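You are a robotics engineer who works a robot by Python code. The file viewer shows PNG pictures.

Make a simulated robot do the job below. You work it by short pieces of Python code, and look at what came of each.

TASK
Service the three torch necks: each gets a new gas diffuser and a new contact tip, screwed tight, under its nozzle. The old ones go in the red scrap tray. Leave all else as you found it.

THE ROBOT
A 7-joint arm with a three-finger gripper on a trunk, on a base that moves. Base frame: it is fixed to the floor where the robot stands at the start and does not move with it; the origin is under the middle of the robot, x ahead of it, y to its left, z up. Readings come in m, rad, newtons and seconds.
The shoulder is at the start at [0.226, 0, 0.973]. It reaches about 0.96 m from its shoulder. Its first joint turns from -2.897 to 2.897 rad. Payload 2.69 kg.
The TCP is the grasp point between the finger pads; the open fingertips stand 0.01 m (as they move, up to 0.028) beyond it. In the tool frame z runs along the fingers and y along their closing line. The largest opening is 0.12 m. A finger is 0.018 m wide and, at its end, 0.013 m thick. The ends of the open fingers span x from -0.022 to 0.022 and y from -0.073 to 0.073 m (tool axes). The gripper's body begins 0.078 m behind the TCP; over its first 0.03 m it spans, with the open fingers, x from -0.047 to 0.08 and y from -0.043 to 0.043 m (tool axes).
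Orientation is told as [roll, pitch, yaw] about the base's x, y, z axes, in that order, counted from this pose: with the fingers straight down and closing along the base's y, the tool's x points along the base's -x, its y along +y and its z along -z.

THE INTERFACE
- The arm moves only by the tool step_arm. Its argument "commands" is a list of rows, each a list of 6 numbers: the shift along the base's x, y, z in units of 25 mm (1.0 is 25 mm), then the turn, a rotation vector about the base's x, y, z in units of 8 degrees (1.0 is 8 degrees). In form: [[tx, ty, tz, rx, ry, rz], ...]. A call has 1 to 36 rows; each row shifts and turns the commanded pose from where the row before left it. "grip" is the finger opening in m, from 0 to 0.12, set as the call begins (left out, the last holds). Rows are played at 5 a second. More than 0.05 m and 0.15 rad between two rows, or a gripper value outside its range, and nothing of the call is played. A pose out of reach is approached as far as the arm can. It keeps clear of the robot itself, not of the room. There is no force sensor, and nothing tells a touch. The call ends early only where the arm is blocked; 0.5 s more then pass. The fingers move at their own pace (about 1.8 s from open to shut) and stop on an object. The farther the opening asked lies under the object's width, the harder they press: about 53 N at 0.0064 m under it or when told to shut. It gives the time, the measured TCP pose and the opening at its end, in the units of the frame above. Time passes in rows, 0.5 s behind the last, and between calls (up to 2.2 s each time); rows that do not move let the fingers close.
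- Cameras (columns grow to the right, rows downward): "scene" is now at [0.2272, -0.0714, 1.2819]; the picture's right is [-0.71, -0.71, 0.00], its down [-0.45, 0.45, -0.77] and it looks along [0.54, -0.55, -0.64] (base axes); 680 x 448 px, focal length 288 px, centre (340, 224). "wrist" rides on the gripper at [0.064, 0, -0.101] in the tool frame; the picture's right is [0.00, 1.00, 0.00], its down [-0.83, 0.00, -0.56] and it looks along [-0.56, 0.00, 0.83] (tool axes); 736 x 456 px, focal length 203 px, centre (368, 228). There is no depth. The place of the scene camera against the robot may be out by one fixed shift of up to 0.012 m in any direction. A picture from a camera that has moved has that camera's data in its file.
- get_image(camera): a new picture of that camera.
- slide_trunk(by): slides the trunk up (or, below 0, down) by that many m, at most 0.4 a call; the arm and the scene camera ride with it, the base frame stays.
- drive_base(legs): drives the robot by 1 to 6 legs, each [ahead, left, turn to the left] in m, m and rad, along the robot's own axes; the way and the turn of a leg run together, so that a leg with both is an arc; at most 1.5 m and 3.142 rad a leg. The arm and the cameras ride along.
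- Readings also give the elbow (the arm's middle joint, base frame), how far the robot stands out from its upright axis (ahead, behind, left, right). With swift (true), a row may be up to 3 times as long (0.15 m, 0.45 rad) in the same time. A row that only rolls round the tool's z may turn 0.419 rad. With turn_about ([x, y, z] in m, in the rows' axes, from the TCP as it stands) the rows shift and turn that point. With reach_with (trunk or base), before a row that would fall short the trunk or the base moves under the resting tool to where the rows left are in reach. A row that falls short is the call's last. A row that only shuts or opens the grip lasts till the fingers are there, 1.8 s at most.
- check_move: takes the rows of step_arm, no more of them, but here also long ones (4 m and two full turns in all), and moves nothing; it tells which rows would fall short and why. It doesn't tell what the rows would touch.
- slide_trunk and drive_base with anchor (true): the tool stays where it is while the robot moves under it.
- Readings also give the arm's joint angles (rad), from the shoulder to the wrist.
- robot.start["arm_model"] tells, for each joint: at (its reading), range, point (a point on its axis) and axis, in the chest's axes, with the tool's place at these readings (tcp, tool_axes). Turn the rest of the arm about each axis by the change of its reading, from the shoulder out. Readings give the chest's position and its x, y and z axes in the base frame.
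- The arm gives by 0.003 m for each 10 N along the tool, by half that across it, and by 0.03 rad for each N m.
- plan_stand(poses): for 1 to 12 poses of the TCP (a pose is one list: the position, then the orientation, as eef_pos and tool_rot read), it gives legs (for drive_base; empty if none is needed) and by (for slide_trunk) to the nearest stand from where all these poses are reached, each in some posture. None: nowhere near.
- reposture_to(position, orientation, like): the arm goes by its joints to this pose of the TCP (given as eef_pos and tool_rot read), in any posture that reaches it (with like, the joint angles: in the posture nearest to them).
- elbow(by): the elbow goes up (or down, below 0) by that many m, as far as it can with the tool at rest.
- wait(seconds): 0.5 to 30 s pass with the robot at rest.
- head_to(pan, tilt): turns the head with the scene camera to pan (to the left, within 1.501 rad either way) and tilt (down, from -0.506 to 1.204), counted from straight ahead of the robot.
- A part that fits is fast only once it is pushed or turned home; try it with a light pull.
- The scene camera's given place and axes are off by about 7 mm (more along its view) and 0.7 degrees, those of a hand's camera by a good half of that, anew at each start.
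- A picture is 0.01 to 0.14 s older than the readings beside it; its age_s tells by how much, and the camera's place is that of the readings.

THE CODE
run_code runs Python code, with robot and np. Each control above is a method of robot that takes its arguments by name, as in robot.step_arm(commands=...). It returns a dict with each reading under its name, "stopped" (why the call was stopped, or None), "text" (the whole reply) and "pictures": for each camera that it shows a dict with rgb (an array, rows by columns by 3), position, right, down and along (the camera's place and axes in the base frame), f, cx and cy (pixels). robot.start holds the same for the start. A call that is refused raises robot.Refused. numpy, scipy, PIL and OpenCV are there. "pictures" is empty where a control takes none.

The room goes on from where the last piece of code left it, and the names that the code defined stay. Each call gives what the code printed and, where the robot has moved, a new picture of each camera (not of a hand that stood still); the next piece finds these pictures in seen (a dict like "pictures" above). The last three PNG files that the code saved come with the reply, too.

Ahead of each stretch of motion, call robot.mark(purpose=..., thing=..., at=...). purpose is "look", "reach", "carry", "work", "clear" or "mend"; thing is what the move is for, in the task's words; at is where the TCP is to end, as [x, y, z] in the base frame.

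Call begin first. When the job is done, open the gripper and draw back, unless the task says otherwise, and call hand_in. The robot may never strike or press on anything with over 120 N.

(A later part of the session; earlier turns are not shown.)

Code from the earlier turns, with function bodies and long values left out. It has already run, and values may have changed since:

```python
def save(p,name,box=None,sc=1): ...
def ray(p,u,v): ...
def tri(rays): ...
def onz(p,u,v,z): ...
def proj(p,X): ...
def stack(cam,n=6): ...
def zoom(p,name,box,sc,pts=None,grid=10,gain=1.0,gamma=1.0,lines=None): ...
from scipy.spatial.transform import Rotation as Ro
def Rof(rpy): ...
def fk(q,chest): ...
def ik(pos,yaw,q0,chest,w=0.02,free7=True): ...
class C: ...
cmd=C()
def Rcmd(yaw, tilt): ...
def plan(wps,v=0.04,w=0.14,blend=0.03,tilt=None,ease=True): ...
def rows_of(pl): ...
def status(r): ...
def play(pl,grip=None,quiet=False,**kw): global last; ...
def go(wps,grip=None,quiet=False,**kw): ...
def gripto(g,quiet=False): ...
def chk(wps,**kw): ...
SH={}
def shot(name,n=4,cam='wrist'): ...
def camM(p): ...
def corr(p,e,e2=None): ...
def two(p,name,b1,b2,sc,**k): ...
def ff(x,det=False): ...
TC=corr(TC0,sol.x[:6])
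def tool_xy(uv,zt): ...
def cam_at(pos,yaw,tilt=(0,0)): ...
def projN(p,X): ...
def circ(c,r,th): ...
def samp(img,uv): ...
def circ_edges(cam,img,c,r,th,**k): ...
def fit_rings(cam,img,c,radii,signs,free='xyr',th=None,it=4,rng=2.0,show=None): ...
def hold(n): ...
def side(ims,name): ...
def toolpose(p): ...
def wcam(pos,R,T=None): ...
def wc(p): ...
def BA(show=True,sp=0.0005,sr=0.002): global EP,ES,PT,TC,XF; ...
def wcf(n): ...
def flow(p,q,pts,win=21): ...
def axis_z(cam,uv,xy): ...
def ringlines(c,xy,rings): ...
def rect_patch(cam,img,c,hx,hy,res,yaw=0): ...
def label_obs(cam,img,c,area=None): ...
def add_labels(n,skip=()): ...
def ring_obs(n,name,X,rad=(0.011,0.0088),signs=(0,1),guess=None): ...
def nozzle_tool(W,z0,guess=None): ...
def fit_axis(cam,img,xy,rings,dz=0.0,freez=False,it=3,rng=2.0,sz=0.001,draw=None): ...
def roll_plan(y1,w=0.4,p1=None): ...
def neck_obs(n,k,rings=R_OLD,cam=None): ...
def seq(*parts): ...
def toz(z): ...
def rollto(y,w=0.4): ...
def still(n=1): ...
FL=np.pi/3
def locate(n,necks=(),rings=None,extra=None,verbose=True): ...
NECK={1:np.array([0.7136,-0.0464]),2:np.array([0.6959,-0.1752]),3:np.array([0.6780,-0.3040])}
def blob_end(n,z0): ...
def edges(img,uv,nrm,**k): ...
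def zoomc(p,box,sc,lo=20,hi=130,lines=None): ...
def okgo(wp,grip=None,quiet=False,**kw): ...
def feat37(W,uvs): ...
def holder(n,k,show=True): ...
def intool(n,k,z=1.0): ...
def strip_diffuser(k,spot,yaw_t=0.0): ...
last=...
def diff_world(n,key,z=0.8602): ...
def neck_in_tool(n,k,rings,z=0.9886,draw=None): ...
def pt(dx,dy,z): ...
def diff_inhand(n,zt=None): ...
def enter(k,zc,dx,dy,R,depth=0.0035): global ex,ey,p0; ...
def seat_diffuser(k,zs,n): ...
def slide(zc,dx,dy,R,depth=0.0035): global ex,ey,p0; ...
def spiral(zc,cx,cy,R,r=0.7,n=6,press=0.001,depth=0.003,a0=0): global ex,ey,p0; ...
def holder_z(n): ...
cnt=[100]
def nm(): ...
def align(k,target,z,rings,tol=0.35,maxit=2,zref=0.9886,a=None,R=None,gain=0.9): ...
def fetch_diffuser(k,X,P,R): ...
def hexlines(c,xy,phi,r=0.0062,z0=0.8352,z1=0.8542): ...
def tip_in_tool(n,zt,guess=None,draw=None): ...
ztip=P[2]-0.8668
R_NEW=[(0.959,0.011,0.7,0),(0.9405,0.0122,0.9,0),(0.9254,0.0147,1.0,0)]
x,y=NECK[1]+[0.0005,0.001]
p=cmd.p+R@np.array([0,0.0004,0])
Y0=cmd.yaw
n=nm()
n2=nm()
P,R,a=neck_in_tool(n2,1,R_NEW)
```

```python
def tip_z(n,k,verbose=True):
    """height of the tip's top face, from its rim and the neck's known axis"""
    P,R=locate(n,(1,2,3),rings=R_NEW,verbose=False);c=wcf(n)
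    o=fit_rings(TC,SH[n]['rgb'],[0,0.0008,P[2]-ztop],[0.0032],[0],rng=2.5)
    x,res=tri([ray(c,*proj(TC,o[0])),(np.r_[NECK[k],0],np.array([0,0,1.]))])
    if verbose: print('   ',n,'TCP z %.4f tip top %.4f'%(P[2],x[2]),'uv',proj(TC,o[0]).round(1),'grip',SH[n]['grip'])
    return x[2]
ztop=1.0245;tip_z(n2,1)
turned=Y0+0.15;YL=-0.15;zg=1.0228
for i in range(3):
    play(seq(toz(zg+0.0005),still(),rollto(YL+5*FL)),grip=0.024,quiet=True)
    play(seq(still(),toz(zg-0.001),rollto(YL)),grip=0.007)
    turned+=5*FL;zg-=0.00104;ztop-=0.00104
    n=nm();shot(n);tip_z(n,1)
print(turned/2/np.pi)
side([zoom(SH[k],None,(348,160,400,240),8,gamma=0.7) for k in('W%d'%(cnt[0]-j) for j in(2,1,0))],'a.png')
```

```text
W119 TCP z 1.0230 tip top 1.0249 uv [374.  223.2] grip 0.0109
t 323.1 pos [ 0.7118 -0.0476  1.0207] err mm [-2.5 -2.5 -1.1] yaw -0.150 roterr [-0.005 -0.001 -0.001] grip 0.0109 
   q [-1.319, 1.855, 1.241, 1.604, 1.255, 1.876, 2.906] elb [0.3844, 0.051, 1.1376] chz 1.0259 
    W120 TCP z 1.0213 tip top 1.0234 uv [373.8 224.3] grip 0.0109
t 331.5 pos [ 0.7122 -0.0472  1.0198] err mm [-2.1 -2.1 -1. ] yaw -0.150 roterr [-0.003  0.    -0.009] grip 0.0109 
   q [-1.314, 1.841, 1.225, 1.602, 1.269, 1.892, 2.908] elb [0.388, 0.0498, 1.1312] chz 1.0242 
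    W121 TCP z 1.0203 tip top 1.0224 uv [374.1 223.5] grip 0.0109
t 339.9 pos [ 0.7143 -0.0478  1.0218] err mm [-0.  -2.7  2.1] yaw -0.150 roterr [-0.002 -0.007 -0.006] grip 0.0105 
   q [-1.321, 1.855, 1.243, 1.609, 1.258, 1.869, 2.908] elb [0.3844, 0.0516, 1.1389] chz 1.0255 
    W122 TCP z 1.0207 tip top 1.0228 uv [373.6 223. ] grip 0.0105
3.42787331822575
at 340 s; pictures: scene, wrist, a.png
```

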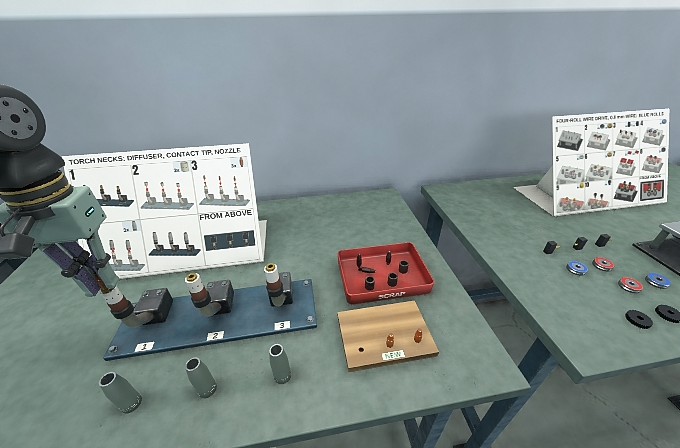

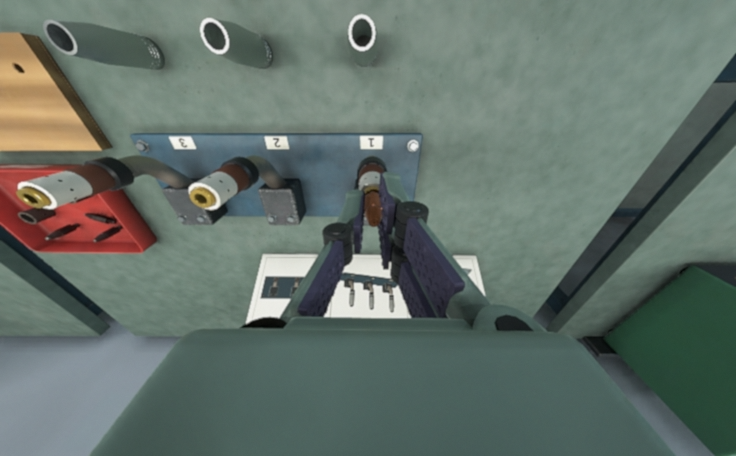

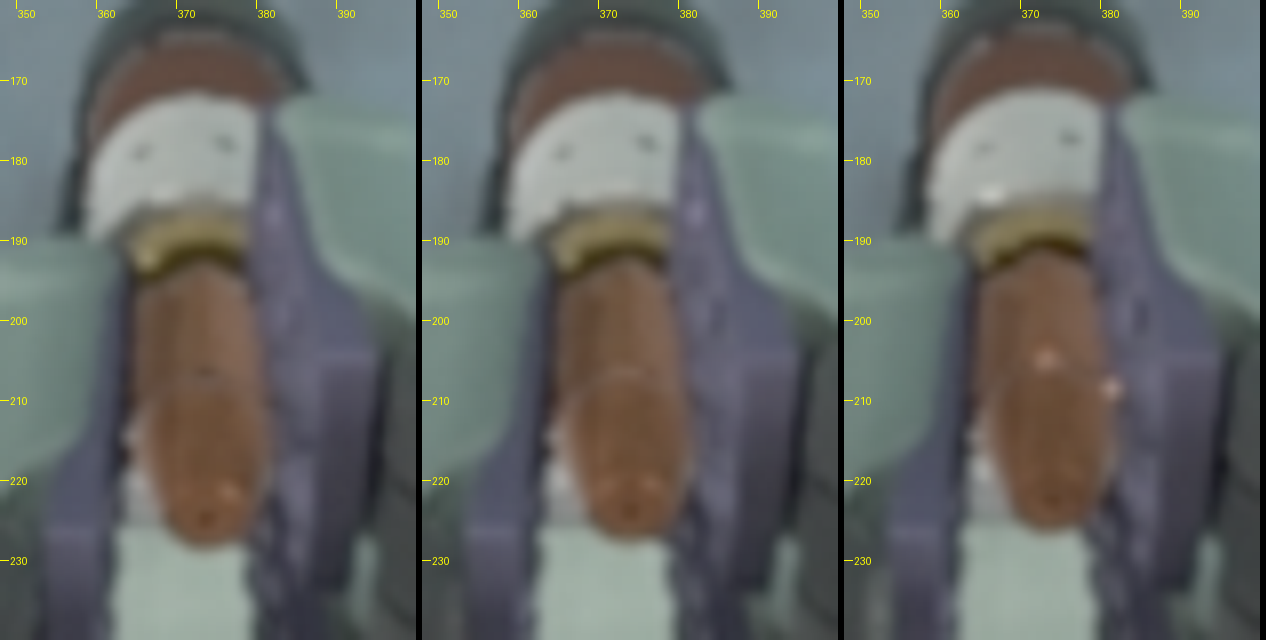

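```python
def lag():
    return Ro.from_matrix(Rof(last['tool_rot'])@cmd.R.T).as_rotvec()[2]
play(seq(toz(1.0205),still(),rollto(YL+5*FL)),grip=0.024,quiet=True)
ys=cmd.yaw
play(seq(still(),toz(1.019),rollto(ys-2.4)),grip=0.003)
log=[]
n=nm();shot(n);log.append(n);l0=lag();w0=last['grip_width']
for i in range(8):
    play([(cmd.p,cmd.yaw-0.175,cmd.tilt),(cmd.p,cmd.yaw-0.35,cmd.tilt)],quiet=True)
    n=nm();shot(n);log.append(n)
    print('turns %.3f yaw %.3f lag %.4f q7 %.3f grip %.4f z %.4f'%((turned+ys-cmd.yaw)/2/np.pi,cmd.yaw,lag(),last['joint angles'][6],last['grip_width'],last['eef_pos'][2]))
    if lag()-l0>0.011 or abs(last['grip_width']-w0)>0.0005: break
side([zoom(SH[k],None,(356,180,392,234),7.5,gamma=0.7) for k in log[-5:]],'a.png')
```

```text
t 346.9 pos [ 0.7135 -0.0451  1.0196] err mm [-0.8 -0.   0.6] yaw 2.686 roterr [0.006 0.001 0.   ] grip 0.0108 
   q [-1.333, 1.897, 1.286, 1.609, 1.227, 1.829, 0.086] elb [0.3783, 0.0473, 1.1526] chz 1.027 
turns 3.866 yaw 2.336 lag -0.0080 q7 0.429 grip 0.0108 z 1.0196
turns 3.921 yaw 1.986 lag -0.0050 q7 0.784 grip 0.0108 z 1.0187
turns 3.977 yaw 1.636 lag -0.0010 q7 1.134 grip 0.0108 z 1.0186
turns 4.033 yaw 1.286 lag 0.0000 q7 1.470 grip 0.0112 z 1.0183
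turns 4.088 yaw 0.936 lag 0.0020 q7 1.822 grip 0.0094 z 1.0181
at 351 s; pictures: scene, wrist, a.png
```

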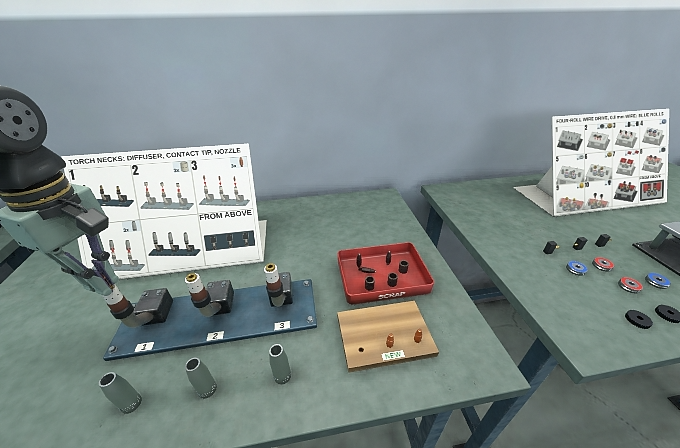

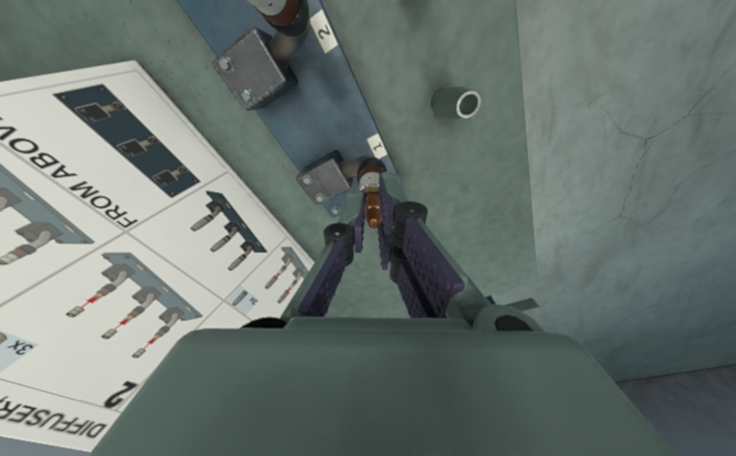

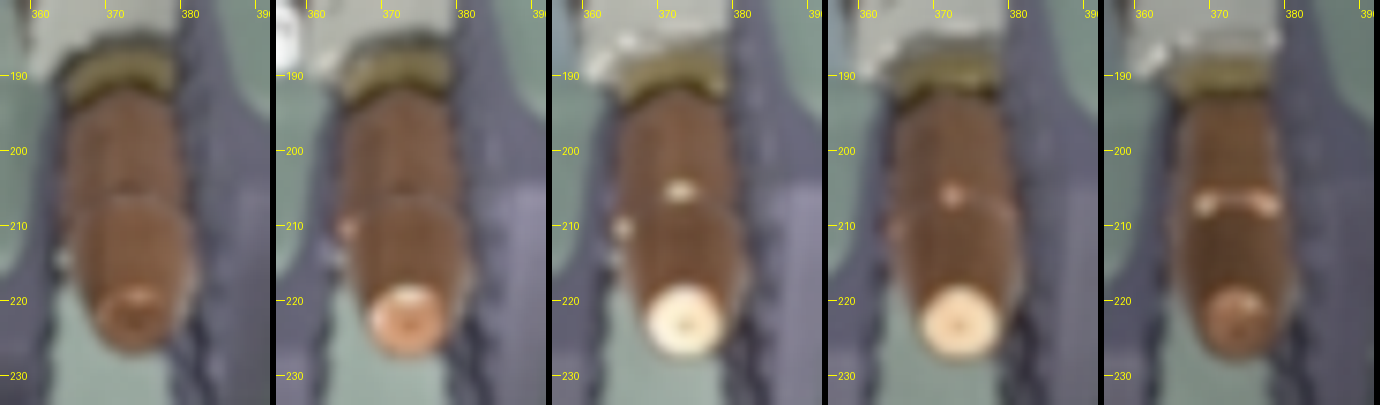

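```python
log=[log[-1]]
for i in range(2):
    play([(cmd.p,cmd.yaw-0.14,cmd.tilt)],quiet=True)
    n=nm();shot(n);log.append(n)
    print('yaw %.3f lag %.4f q7+yaw %.3f grip %.4f z %.4f'%(cmd.yaw,lag(),last['joint angles'][6]+cmd.yaw,last['grip_width'],last['eef_pos'][2]))
side([zoom(SH[k],None,(356,180,392,234),12,gamma=0.7) for k in log],'a.png')
```

```text
yaw 0.796 lag 0.0050 q7+yaw 2.754 grip 0.0099 z 1.0179
yaw 0.656 lag 0.0080 q7+yaw 2.757 grip 0.0108 z 1.0179
at 352 s; pictures: scene, wrist, a.png
```

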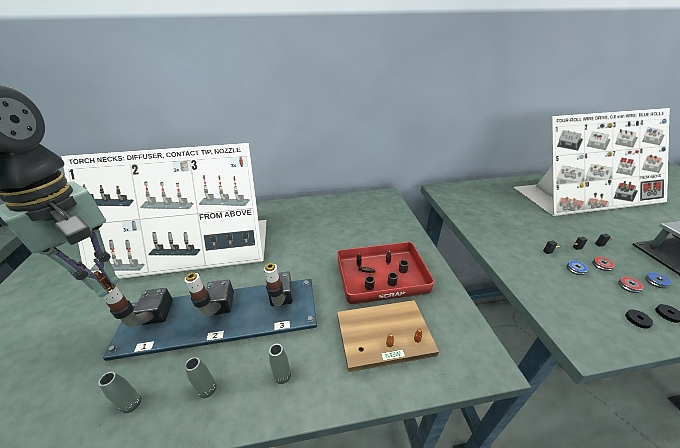

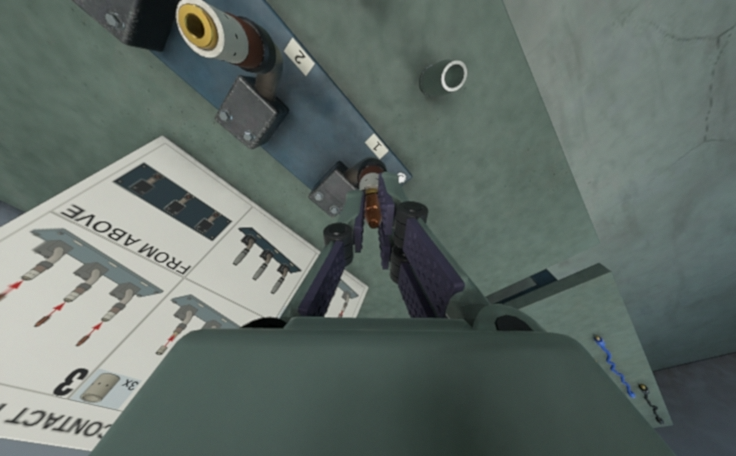

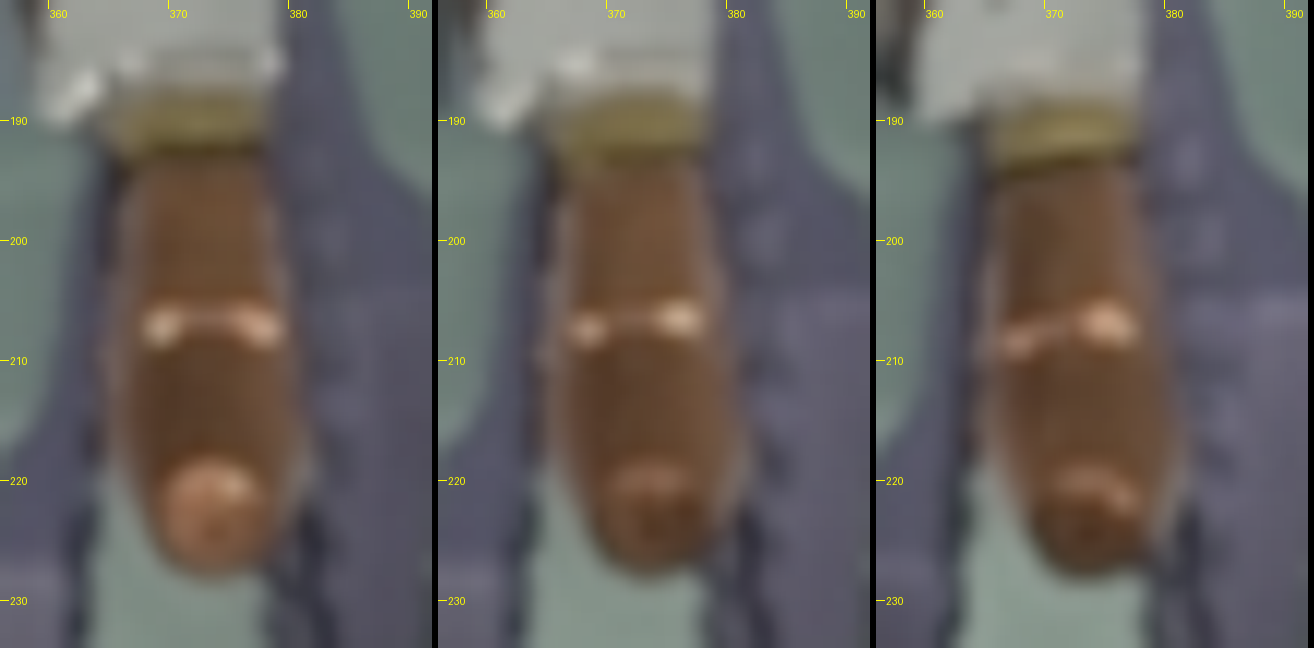

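```python
def to_tip(key,YT):
    robot.mark(purpose="reach",thing="new contact tip",at=[*PT[key][:2],0.8655])
    p=cmd.p.copy();x,y=PT[key][:2]+[0.0005,0.0018];y0=cmd.yaw
    okgo([(p[0],p[1],1.075,y0+0.12,0.03),(x+0.04,y+0.10,1.075,y0+(YT-y0)*0.62),(x,y,0.97,YT-0.1),(x,y,0.91,YT,0.025),(x,y,0.866,YT,0.012)],blend=0.025,w=0.148)
    n=nm();shot(n);P,R=toolpose(SH[n]);t=tip_in_tool(n,P[2]-0.8668,guess=R.T@(PT[key]-P),draw='a.png');print(P);return t,P,R
robot.mark(purpose="clear",thing="new contact tip for neck 1",at=[*NECK[1],1.075])
gripto(0.028)
t,P,R=to_tip('tB',-0.138+3*FL)
```

```text
t 352.8 pos [ 0.7137 -0.0461  1.0183] err mm [-0.6 -1.  -0.7] yaw 0.656 roterr [ 0.001 -0.004 -0.002] grip 0.0277 
   q [-1.332, 1.883, 1.271, 1.611, 1.237, 1.84, 2.11] elb [0.3814, 0.0452, 1.146] chz 1.0245 
t 357.9 pos [ 0.5624 -0.4911  0.8661] err mm [ 0.3 -2.8  0.1] yaw 3.004 roterr [ 0.004  0.002 -0.006] grip 0.0277 
   q [-0.525, 1.843, 1.47, 2.243, 1.293, 1.484, -1.583] elb [0.5863, -0.1335, 1.1252] chz 1.0239 
W131 tip top in tool [-0.97 -0.75 -0.6 ] (array([0.0038]), 0.21484700013276462, [65])
[ 0.5628 -0.4907  0.8662]
at 358 s; pictures: scene, wrist, a.png
```

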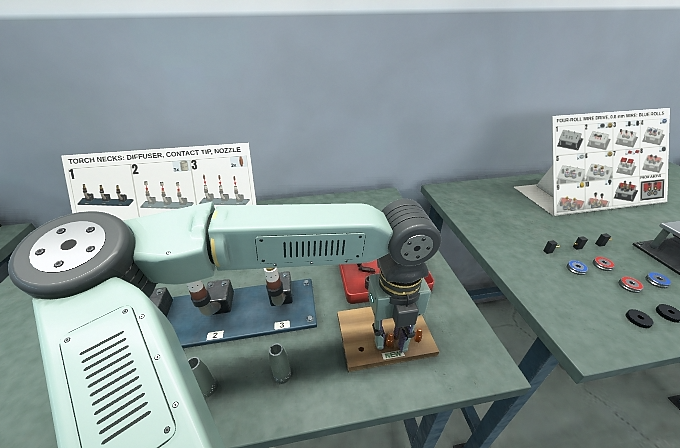

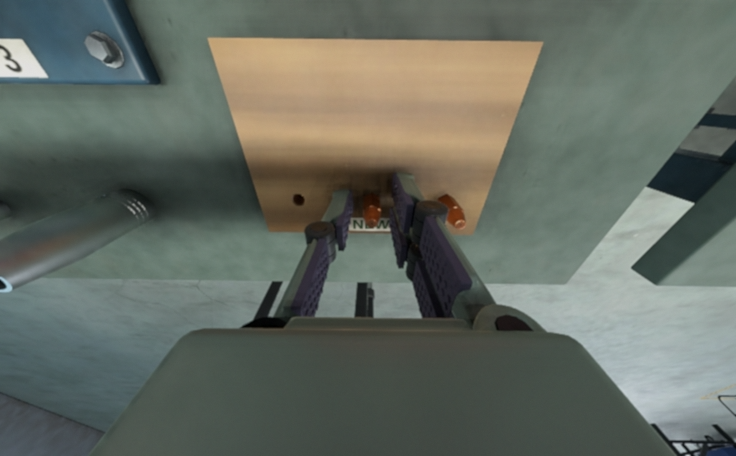

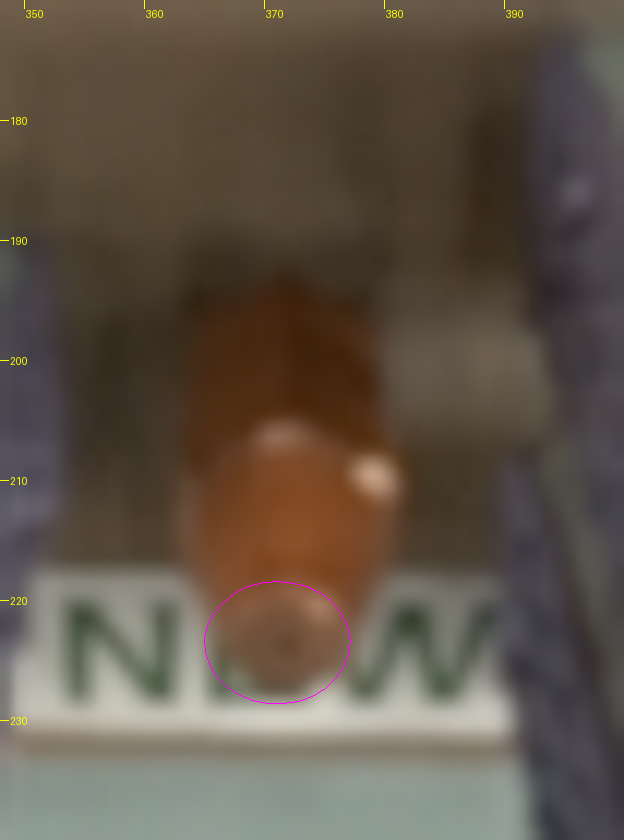

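```python
def fetch_tip(k,d,R,YH):
    p=cmd.p+R@np.array([d[0],d[1],0])/1000+[0,0,d[2]/1000]
    play([(p,cmd.yaw,cmd.tilt)]*3,grip=0.007)
    n1=nm();shot(n1);P,R=toolpose(SH[n1]);zh=P[2]-0.835
    assert 0.0095<last['grip_width']<0.0125
    robot.mark(purpose="carry",thing="new contact tip for neck %d"%k,at=[*NECK[k],1.024])
    x,y=NECK[k]+[0.0008,0.001];y0=cmd.yaw
    okgo([(p[0],p[1],0.885,y0+0.01,0.008),(p[0],p[1],1.06,y0+0.75,0.035),(x-0.02,y-0.04,1.06,YH-0.25,0.035),(x,y,1.055,YH-0.02,0.02),(x,y,0.9886+zh+0.009+0.003,YH,0.01)],blend=0.03,w=0.148)
    n=nm();shot(n);t=tip_in_tool(n,zh-0.0318);P,R,a=neck_in_tool(n,k,R_NEW)
    side([zoom(SH[j],None,(348,160,400,240),10,gamma=0.7) for j in(n1,n)],'a.png');print('hex bottom',zh)
    return zh,t,P,R,a
zh,t,P,R,a=fetch_tip(2,(-0.6,-1.0,-0.6),R,5.32)
```

```text
t 358.6 pos [ 0.5611 -0.4883  0.865 ] err mm [-0.6 -1.1 -0.4] yaw 3.004 roterr [ 0.002  0.002 -0.006] grip 0.0113 
   q [-0.531, 1.841, 1.47, 2.25, 1.295, 1.482, -1.583] elb [0.5838, -0.1287, 1.1238] chz 1.0239 
t 363.3 pos [ 0.697  -0.1764  1.0304] err mm [ 0.3 -2.2 -0.6] yaw 5.320 roterr [ 0.003 -0.001 -0.004] grip 0.0107 
   q [-1.248, 2.014, 1.262, 1.806, 1.065, 1.737, -2.852] elb [0.4016, 0.0199, 1.1886] chz 1.0258 
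W133 tip top in tool [ 0.3   1.11 -1.38] (array([0.0035]), 0.10349073044615463, [67])
W133 pose [ 0.6966 -0.1754  1.0313] tilt [ 0.003 -0.003 -0.001] neck in tool [ 0.6 -0.6 42.7] own edges [ 0.7 -0.4 42.7] [(9, -0.05), (12, 0.14), (13, -0.03)]
hex bottom 0.03042004527188158
at 363 s; pictures: scene, wrist, a.png
```

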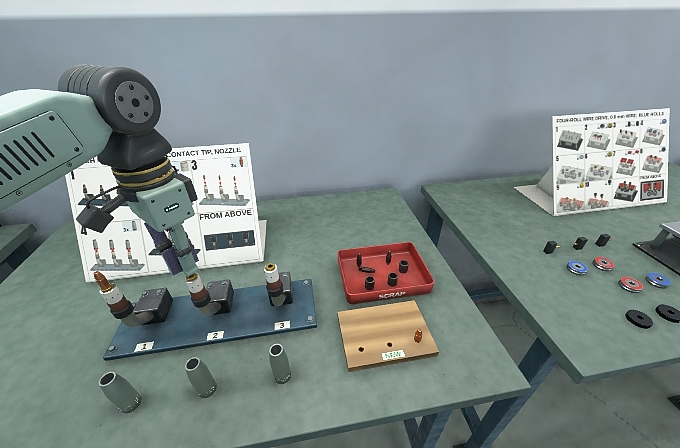

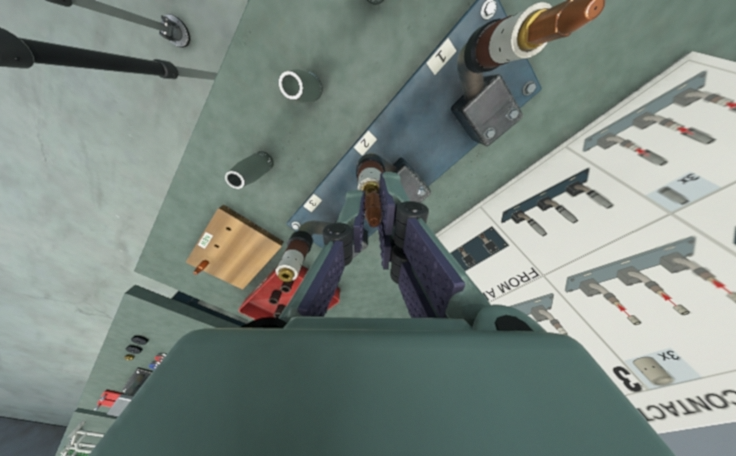

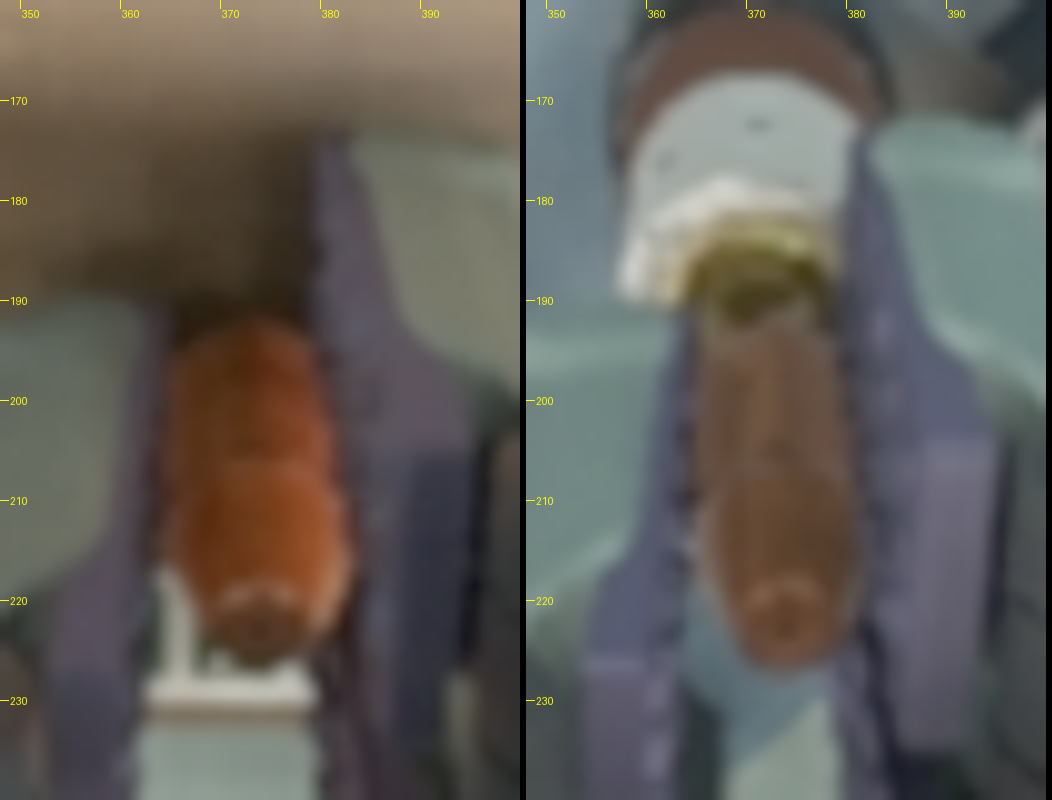

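```python
def start_thread(k,zh,t,a,R,YL):
    robot.mark(purpose="work",thing="new contact tip for neck %d"%k,at=[*NECK[k],1.019])
    zr=0.9886+zh+0.009
    d,R=align(k,t[:2]*1000-[0,0.1],zr+0.0018,R_NEW,a=a,R=R,tol=0.7,maxit=2,gain=0.75)
    p=cmd.p+R@np.r_[d*0.5/1000,0]
    play([(np.r_[p[:2],z],cmd.yaw,cmd.tilt) for z in(zr-0.002,zr-0.005)])
    n=nm();shot(n);P,R,a=neck_in_tool(n,k,R_NEW);print('rim',zr,'thread',zr-0.0037)
    assert P[2]<zr-0.002,'on the rim'
    y0=cmd.yaw
    play(seq(toz(zr-0.0063),rollto(y0-0.78,w=0.2),rollto(YL)))
    play(seq(toz(zr-0.0012),still()))
    n=nm();shot(n);P2,R,a=neck_in_tool(n,k,R_NEW)
    assert P2[2]<zr-0.004,'not caught'
    return y0-YL,P2[2]
YL=-0.52
turned,zg=start_thread(2,zh,t,a,R,YL);print(turned,zg)
```

```text
off [ 0.33 -1.52]
W134 pose [ 0.6962 -0.1763  1.0305] tilt [ 0.002 -0.004 -0.001] neck in tool [ 1.1  0.2 41.9] own edges [ 1.3  0.4 41.9] [(9, -0.01), (12, -0.07), (11, -0.02)]
  off [ 0.9 -0.7]
W135 pose [ 0.6939 -0.1757  1.0305] tilt [ 0.002 -0.006 -0.001] neck in tool [-0.7  1.6 41.9] own edges [-0.3  1.6 41.9] [(9, -0.01), (12, -0.31), (12, 0.05)]
  off [-0.8  0.6]
t 365.1 pos [ 0.6948 -0.1758  1.0244] err mm [-0.5 -1.3  1.4] yaw 5.320 roterr [ 0.    -0.002 -0.004] grip 0.0107 
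   q [-1.251, 2.007, 1.271, 1.822, 1.07, 1.724, -2.857] elb [0.4008, 0.0228, 1.1893] chz 1.0259 
W136 pose [ 0.6951 -0.1759  1.0246] tilt [ 0.    -0.004 -0.   ] neck in tool [ 0.2  0.9 36. ] own edges [ 0.3  1.1 36. ] [(9, -0.01), (11, 0.14), (12, -0.05)]
rim 1.0280200452718815 thread 1.0243200452718815
t 369.5 pos [ 0.695  -0.1752  1.022 ] err mm [-0.3 -0.7  0.3] yaw -0.520 roterr [-0.006 -0.005 -0.004] grip 0.0107 
   q [-1.197, 1.854, 1.171, 1.827, 1.18, 1.859, 2.913] elb [0.4237, 0.0335, 1.1386] chz 1.0275 
t 370.0 pos [ 0.6951 -0.1752  1.022 ] err mm [-0.2 -0.7 -4.8] yaw -0.520 roterr [-0.005 -0.003 -0.002] grip 0.0107 
   q [-1.197, 1.855, 1.169, 1.826, 1.176, 1.862, 2.913] elb [0.4237, 0.0335, 1.1386] chz 1.0257 
W137 pose [ 0.6953 -0.176   1.0232] tilt [-0.004 -0.005  0.   ] neck in tool [ 0.   1.1 34.6] own edges [ 0.3  1.1 34.6] [(9, -0.01), (12, -0.81), (14, 0.14)]
5.84 1.0231794422641107
at 370 s; pictures: scene, wrist
```

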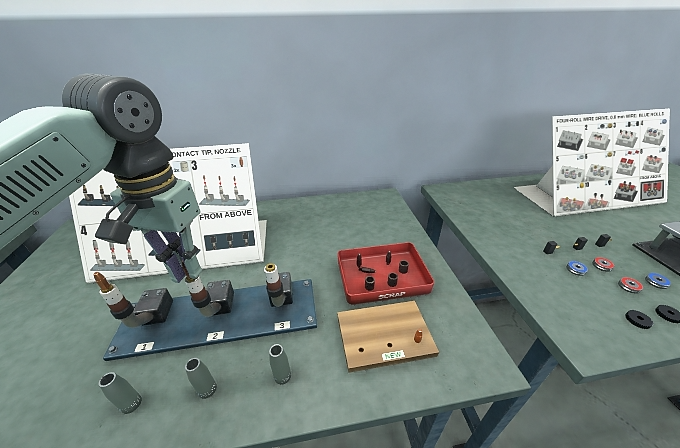

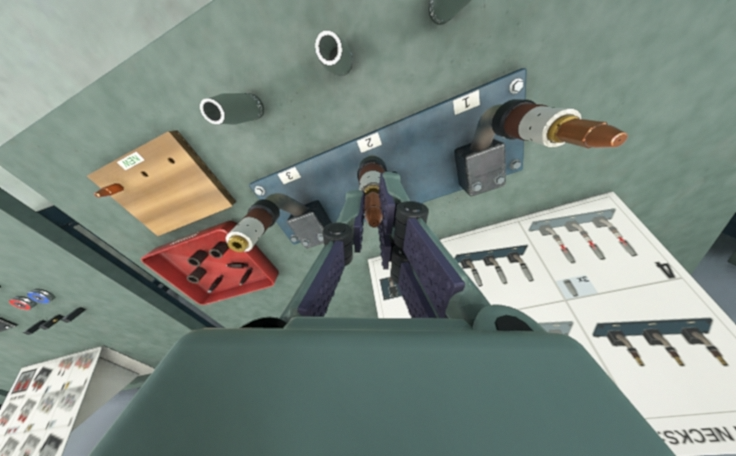

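```python
def screw_home(k,turned,zg,YL):
    for i in range(3):
        play(seq(toz(zg+0.0003),still(),rollto(YL+5*FL)),grip=0.024,quiet=True)
        play(seq(still(),toz(zg-0.0012),rollto(YL)),grip=0.007)
        turned+=5*FL;zg-=0.00104
    play(seq(toz(zg+0.0003),still(),rollto(YL+5*FL)),grip=0.024,quiet=True)
    yh=cmd.yaw-(8*np.pi-turned);print('home expected at yaw',yh)
    play(seq(still(),toz(zg-0.0012),rollto(yh+0.2)),grip=0.003)
    log=[]
    for y in(None,yh-0.45,yh-0.80):
        if y is not None: play(roll_plan(y,w=0.18),quiet=True)
        n=nm();shot(n);log.append(n)
        print('past home %.2f lag %.4f q7+yaw %.3f grip %.4f z %.4f'%(yh-cmd.yaw,lag(),last['joint angles'][6]+cmd.yaw,last['grip_width'],last['eef_pos'][2]))
    side([zoom(SH[j],None,(356,180,392,234),12,gamma=0.7) for j in log],'a.png')
screw_home(2,turned,zg,YL)
```

```text
t 377.7 pos [ 0.695  -0.1772  1.0225] err mm [-0.3 -2.7  0.5] yaw -0.520 roterr [-0.003 -0.004 -0.002] grip 0.0108 
   q [-1.192, 1.848, 1.162, 1.822, 1.183, 1.871, 2.909] elb [0.4254, 0.0344, 1.1372] chz 1.0231 
t 386.1 pos [ 0.6953 -0.1762  1.0212] err mm [ 0.  -1.7  0.3] yaw -0.520 roterr [-0.007 -0.    -0.01 ] grip 0.0106 
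   q [-1.199, 1.864, 1.18, 1.822, 1.169, 1.852, 2.927] elb [0.4215, 0.034, 1.1405] chz 1.0258 
t 394.4 pos [ 0.6961 -0.1771  1.0208] err mm [ 0.8 -2.6  0.9] yaw -0.520 roterr [-0.002 -0.005  0.003] grip 0.0109 
   q [-1.183, 1.826, 1.154, 1.831, 1.204, 1.887, 2.892] elb [0.4271, 0.0335, 1.1323] chz 1.0266 
home expected at yaw 1.1312097952136089
t 401.8 pos [ 0.6967 -0.1754  1.0194] err mm [ 1.4 -0.9  0.5] yaw 1.331 roterr [ 0.    -0.011 -0.007] grip 0.0097 
   q [-1.201, 1.862, 1.18, 1.831, 1.182, 1.847, 1.068] elb [0.4196, 0.0317, 1.1429] chz 1.0255 
past home -0.20 lag -0.0072 q7+yaw 2.399 grip 0.0097 z 1.0194
past home 0.45 lag 0.0018 q7+yaw 2.402 grip 0.0097 z 1.0193
past home 0.80 lag 0.0098 q7+yaw 2.397 grip 0.0109 z 1.0199
at 404 s; pictures: scene, wrist, a.png
```

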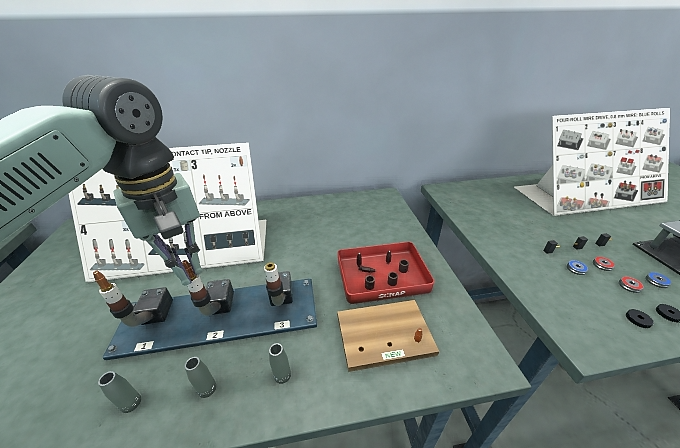

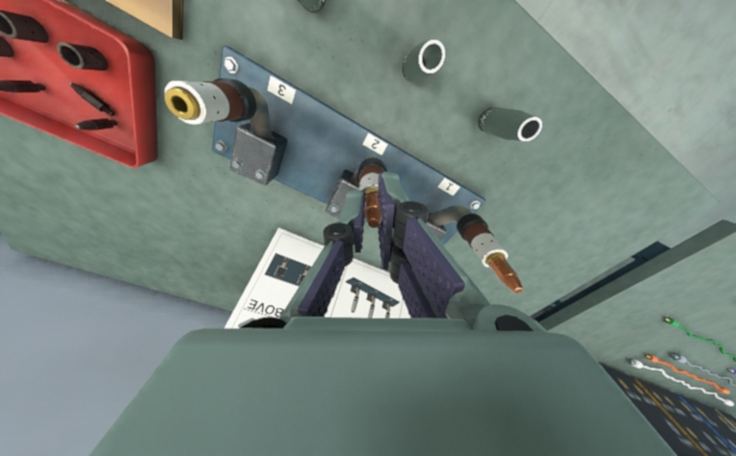

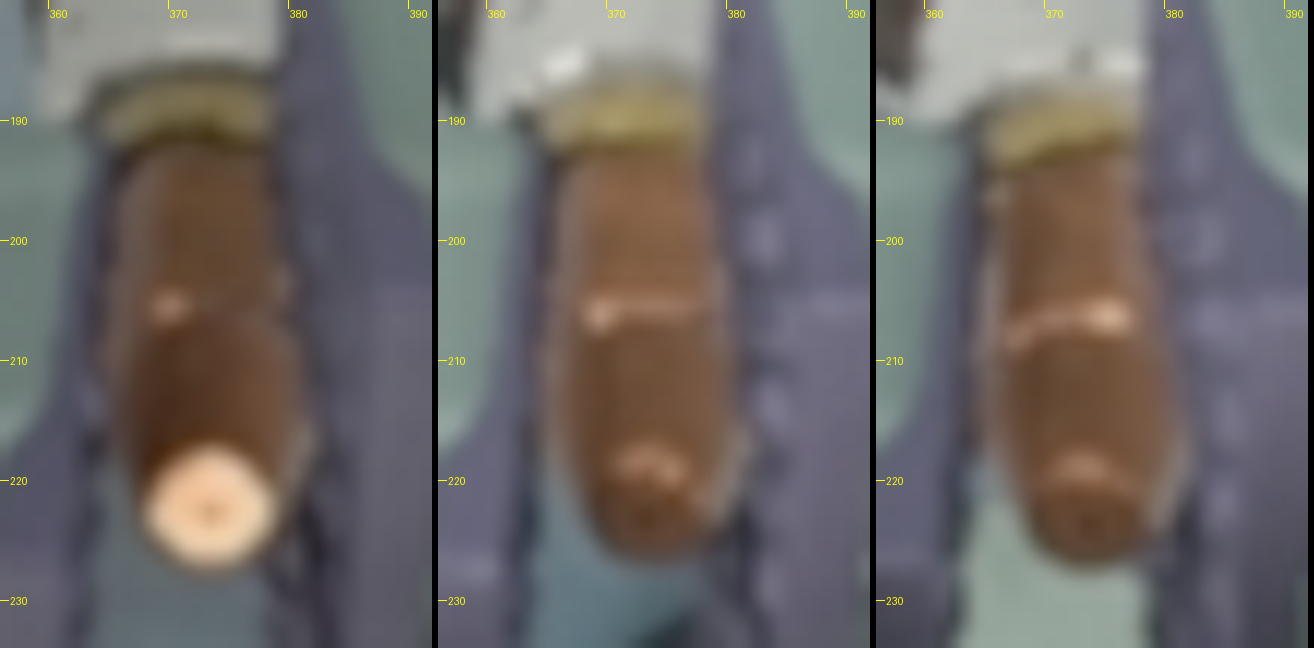

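```python
robot.mark(purpose="clear",thing="new contact tip for neck 2",at=[*NECK[2],1.075])
gripto(0.028)
t,P,R=to_tip('tC',-0.138+3*FL)
```

```text
t 405.2 pos [ 0.6945 -0.1763  1.0197] err mm [-0.8 -1.8  0.8] yaw 0.331 roterr [-0.002  0.003 -0.   ] grip 0.0285 
   q [-1.211, 1.894, 1.204, 1.826, 1.15, 1.824, 2.075] elb [0.4188, 0.0306, 1.1501] chz 1.0237 
t 410.7 pos [ 0.5542 -0.5432  0.8654] err mm [-0.6 -0.5 -0.6] yaw 3.004 roterr [ 0.002  0.004 -0.005] grip 0.0285 
   q [-0.353, 1.808, 1.48, 2.152, 1.319, 1.517, -1.667] elb [0.606, -0.1849, 1.114] chz 1.0248 
W141 tip top in tool [ 0.32  0.91 -0.99] (array([0.0034]), 0.1014711676335828, [67])
[ 0.5543 -0.5438  0.8658]
at 411 s; pictures: scene, wrist, a.png
```

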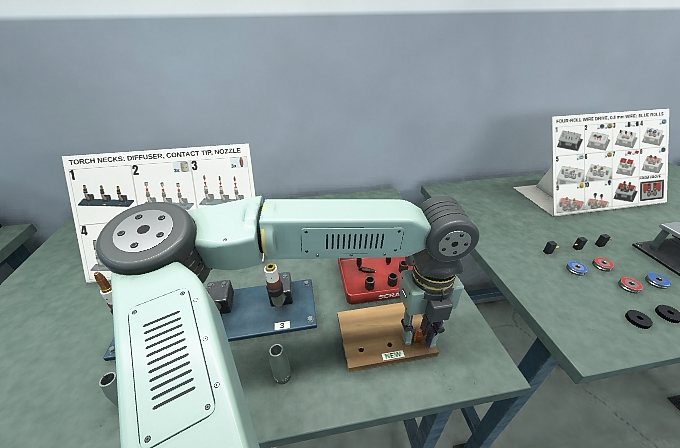

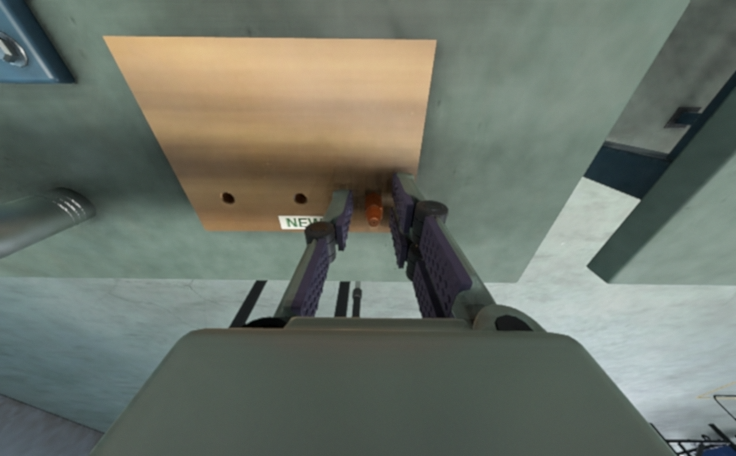

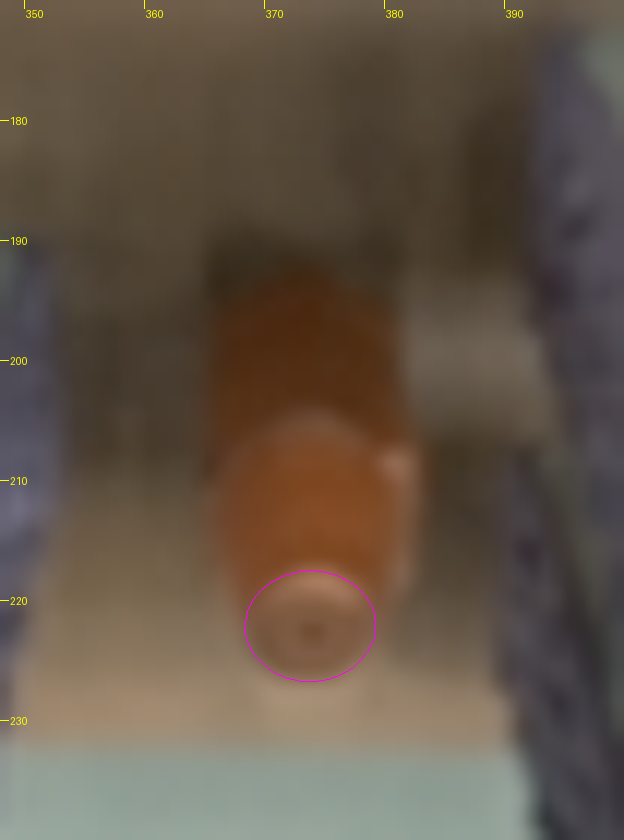

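```python
zh,t,P,R,a=fetch_tip(3,(0,0,0),R,4.98)
print(zh,t,a)
```

```text
t 412.1 pos [ 0.5543 -0.5432  0.8652] err mm [-0.5 -0.5 -0.8] yaw 3.004 roterr [ 0.002  0.004 -0.005] grip 0.0109 
   q [-0.353, 1.806, 1.482, 2.152, 1.321, 1.517, -1.665] elb [0.606, -0.1849, 1.114] chz 1.0248 
t 416.6 pos [ 0.6783 -0.3046  1.0319] err mm [-0.5 -1.6  0.7] yaw 4.980 roterr [-0.004  0.003 -0.004] grip 0.0109 
   q [-1.009, 2.014, 1.218, 1.892, 1.028, 1.731, -2.848] elb [0.4662, -0.0205, 1.1906] chz 1.0243 
W143 tip top in tool [ 0.71  0.62 -1.19] (array([0.003]), 0.19630217078183682, [72])
W143 pose [ 0.6781 -0.3036  1.0316] tilt [-0.003  0.004 -0.001] neck in tool [-0.3  0.  43. ] own edges [-0.2  0.1 43. ] [(9, -0.45), (12, 0.09), (13, 0.47)]
hex bottom 0.030613332611931
0.030613332611931 [ 0.0007  0.0006 -0.0012] [-0.0002  0.0001  0.043 ]
at 417 s; pictures: scene, wrist, a.png
```

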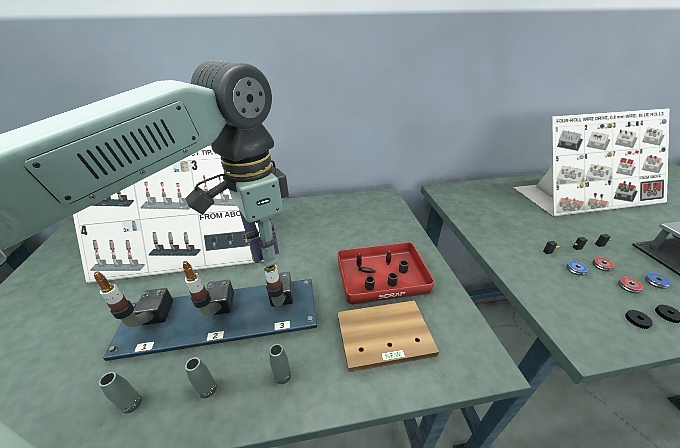

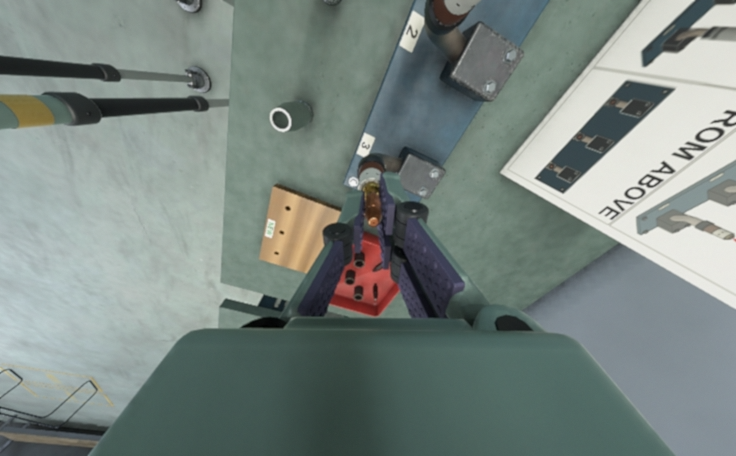

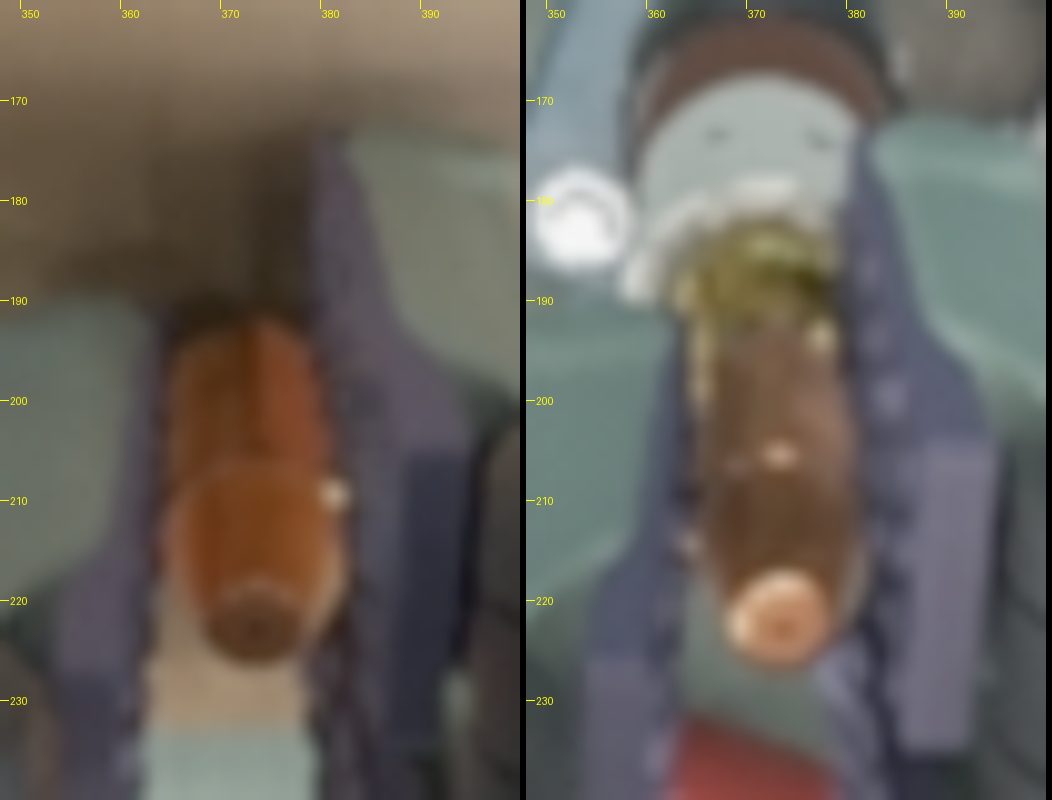

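```python
YL=-0.86
turned,zg=start_thread(3,zh,t,a,R,YL)
print(turned,zg)
```

```text
off [-0.95 -0.44]
W144 pose [ 0.6776 -0.304   1.0309] tilt [-0.003  0.002 -0.002] neck in tool [-0.   0.5 42.3] own edges [ 0.1  0.6 42.3] [(9, -0.55), (12, 0.18), (11, 0.31)]
  off [-0.66  0.02]
t 417.6 pos [ 0.6767 -0.3035  1.026 ] err mm [-2.1  0.6  2.8] yaw 4.980 roterr [-0.001  0.002 -0.004] grip 0.0109 
   q [-1.009, 2.011, 1.227, 1.904, 1.035, 1.723, -2.854] elb [0.4666, -0.0191, 1.1913] chz 1.0244 
W145 pose [ 0.6769 -0.3036  1.0263] tilt [-0.001  0.002 -0.001] neck in tool [-0.7  1.  37.7] own edges [-0.6  1.1 37.7] [(9, -0.66), (12, 0.18), (12, 0.23)]
rim 1.028213332611931 thread 1.024513332611931
Traceback (most recent call last):
  File "code112", line 2, in <module>
    turned,zg=start_thread(3,zh,t,a,R,YL)
              ~~~~~~~~~~~~^^^^^^^^^^^^^^^
  File "code107", line 9, in start_thread
    assert P[2]<zr-0.002,'on the rim'
           ^^^^^^^^^^^^^
AssertionError: on the rim
at 418 s; pictures: scene, wrist
```

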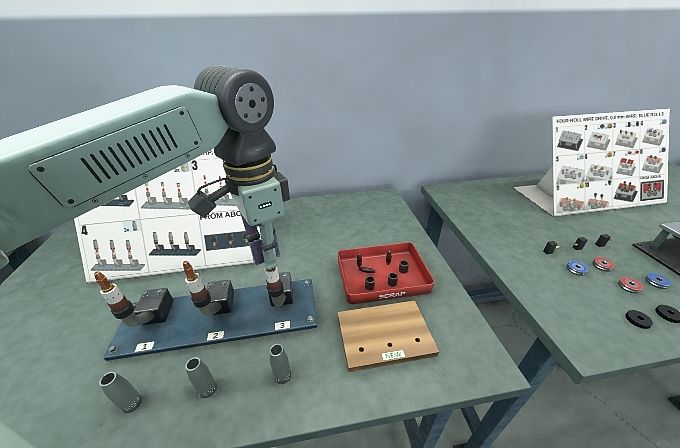

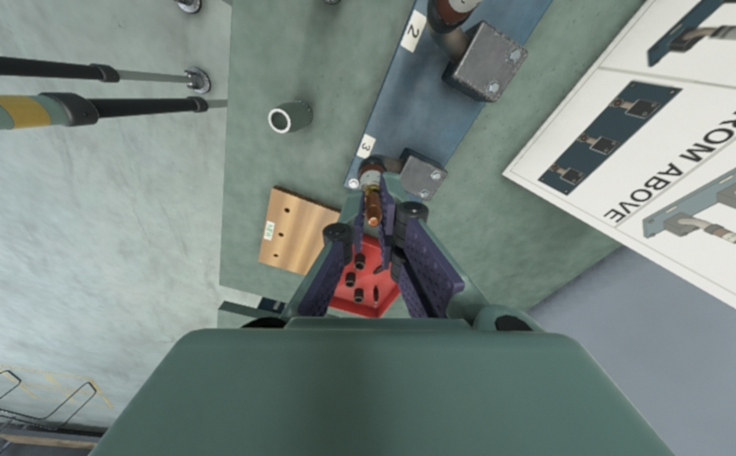

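```python
for n in('W143','W144','W145'):
    tip_in_tool(n,zh-0.0318)
side([zoom(SH[j],None,(352,160,396,235),10,gamma=0.7) for j in('W143','W144','W145')],'a.png')
print(cmd.p)
for n in sorted([k for k in SH if k.startswith('W') and k[1:].isdigit()],key=lambda s:int(s[1:]))[-32:]:
    P_,R_=toolpose(SH[n]);print(n,P_.round(4),SH[n]['cmd'][0].round(4),round(SH[n]['cmd'][1],2),round(SH[n]['grip'],4))
```

```text
W143 tip top in tool [ 0.71  0.62 -1.19] (array([0.003]), 0.19630217078183682, [72])
W144 tip top in tool [ 0.72  0.64 -1.19] (array([0.003]), 0.11166347990643893, [72])
W145 tip top in tool [ 0.79  0.6  -1.19] (array([0.003]), 0.11024392883161721, [72])
[ 0.6788 -0.3041  1.0232]
W114 [ 0.5693 -0.4362  0.8652] [ 0.5697 -0.4326  0.8653] 4.05 0.0109
W115 [ 0.5693 -0.434   0.8867] [ 0.5697 -0.4326  0.885 ] 4.05 0.0109
W116 [ 0.7132 -0.0482  1.0296] [ 0.7141 -0.0454  1.031 ] 5.68 0.0109
W117 [ 0.7131 -0.0474  1.0242] [ 0.7143 -0.0451  1.0225] 5.68 0.0109
W118 [ 0.7142 -0.0477  1.0228] [ 0.7143 -0.0451  1.0215] -0.15 0.0109
W119 [ 0.7148 -0.0486  1.0227] [ 0.7143 -0.0451  1.027 ] -0.15 0.0109
W120 [ 0.7126 -0.0484  1.0209] [ 0.7143 -0.0451  1.0218] -0.15 0.0109
W121 [ 0.7137 -0.0478  1.0199] [ 0.7143 -0.0451  1.0208] -0.15 0.0109
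W122 [ 0.7145 -0.0475  1.021 ] [ 0.7143 -0.0451  1.0197] -0.15 0.0105
W123 [ 0.7134 -0.0455  1.0191] [ 0.7143 -0.0451  1.019 ] 2.69 0.0108
W124 [ 0.7143 -0.0462  1.0197] [ 0.7143 -0.0451  1.019 ] 2.34 0.0108
W125 [ 0.7146 -0.0463  1.0188] [ 0.7143 -0.0451  1.019 ] 1.99 0.0108
W126 [ 0.7142 -0.0467  1.0187] [ 0.7143 -0.0451  1.019 ] 1.64 0.0108
W127 [ 0.7143 -0.0463  1.0185] [ 0.7143 -0.0451  1.019 ] 1.29 0.0112
W128 [ 0.7141 -0.0463  1.0189] [ 0.7143 -0.0451  1.019 ] 0.94 0.0094
W129 [ 0.7141 -0.0479  1.0187] [ 0.7143 -0.0451  1.019 ] 0.8 0.0099
W130 [ 0.714  -0.0479  1.0188] [ 0.7143 -0.0451  1.019 ] 0.66 0.0108
W131 [ 0.5628 -0.4907  0.8662] [ 0.5621 -0.4883  0.866 ] 3.0 0.0277
W132 [ 0.561  -0.4879  0.8654] [ 0.5617 -0.4872  0.8654] 3.0 0.0113
W133 [ 0.6966 -0.1758  1.0307] [ 0.6967 -0.1742  1.031 ] 5.32 0.0107
W134 [ 0.6967 -0.1773  1.03  ] [ 0.6956 -0.1746  1.0298] 5.32 0.0107
W135 [ 0.6941 -0.1767  1.03  ] [ 0.6948 -0.1744  1.0298] 5.32 0.0107
W136 [ 0.6957 -0.1762  1.0244] [ 0.6953 -0.1745  1.023 ] 5.32 0.0107
W137 [ 0.6952 -0.1755  1.0229] [ 0.6953 -0.1745  1.0268] -0.52 0.0107
W138 [ 0.6962 -0.175   1.0199] [ 0.6953 -0.1745  1.0189] 1.33 0.0097
W139 [ 0.6962 -0.1766  1.0192] [ 0.6953 -0.1745  1.0189] 0.68 0.0097
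W140 [ 0.6958 -0.1763  1.0198] [ 0.6953 -0.1745  1.0189] 0.33 0.0109
W141 [ 0.5543 -0.5438  0.8658] [ 0.5548 -0.5427  0.866 ] 3.0 0.0285
W142 [ 0.5544 -0.5437  0.8656] [ 0.5548 -0.5427  0.866 ] 3.0 0.0109
W143 [ 0.6785 -0.3049  1.0313] [ 0.6788 -0.303   1.0312] 4.98 0.0109
W144 [ 0.6776 -0.3041  1.0308] [ 0.6787 -0.3038  1.03  ] 4.98 0.0109
W145 [ 0.6768 -0.3037  1.0259] [ 0.6788 -0.3041  1.0232] 4.98 0.0109
at 418 s; pictures: a.png
```

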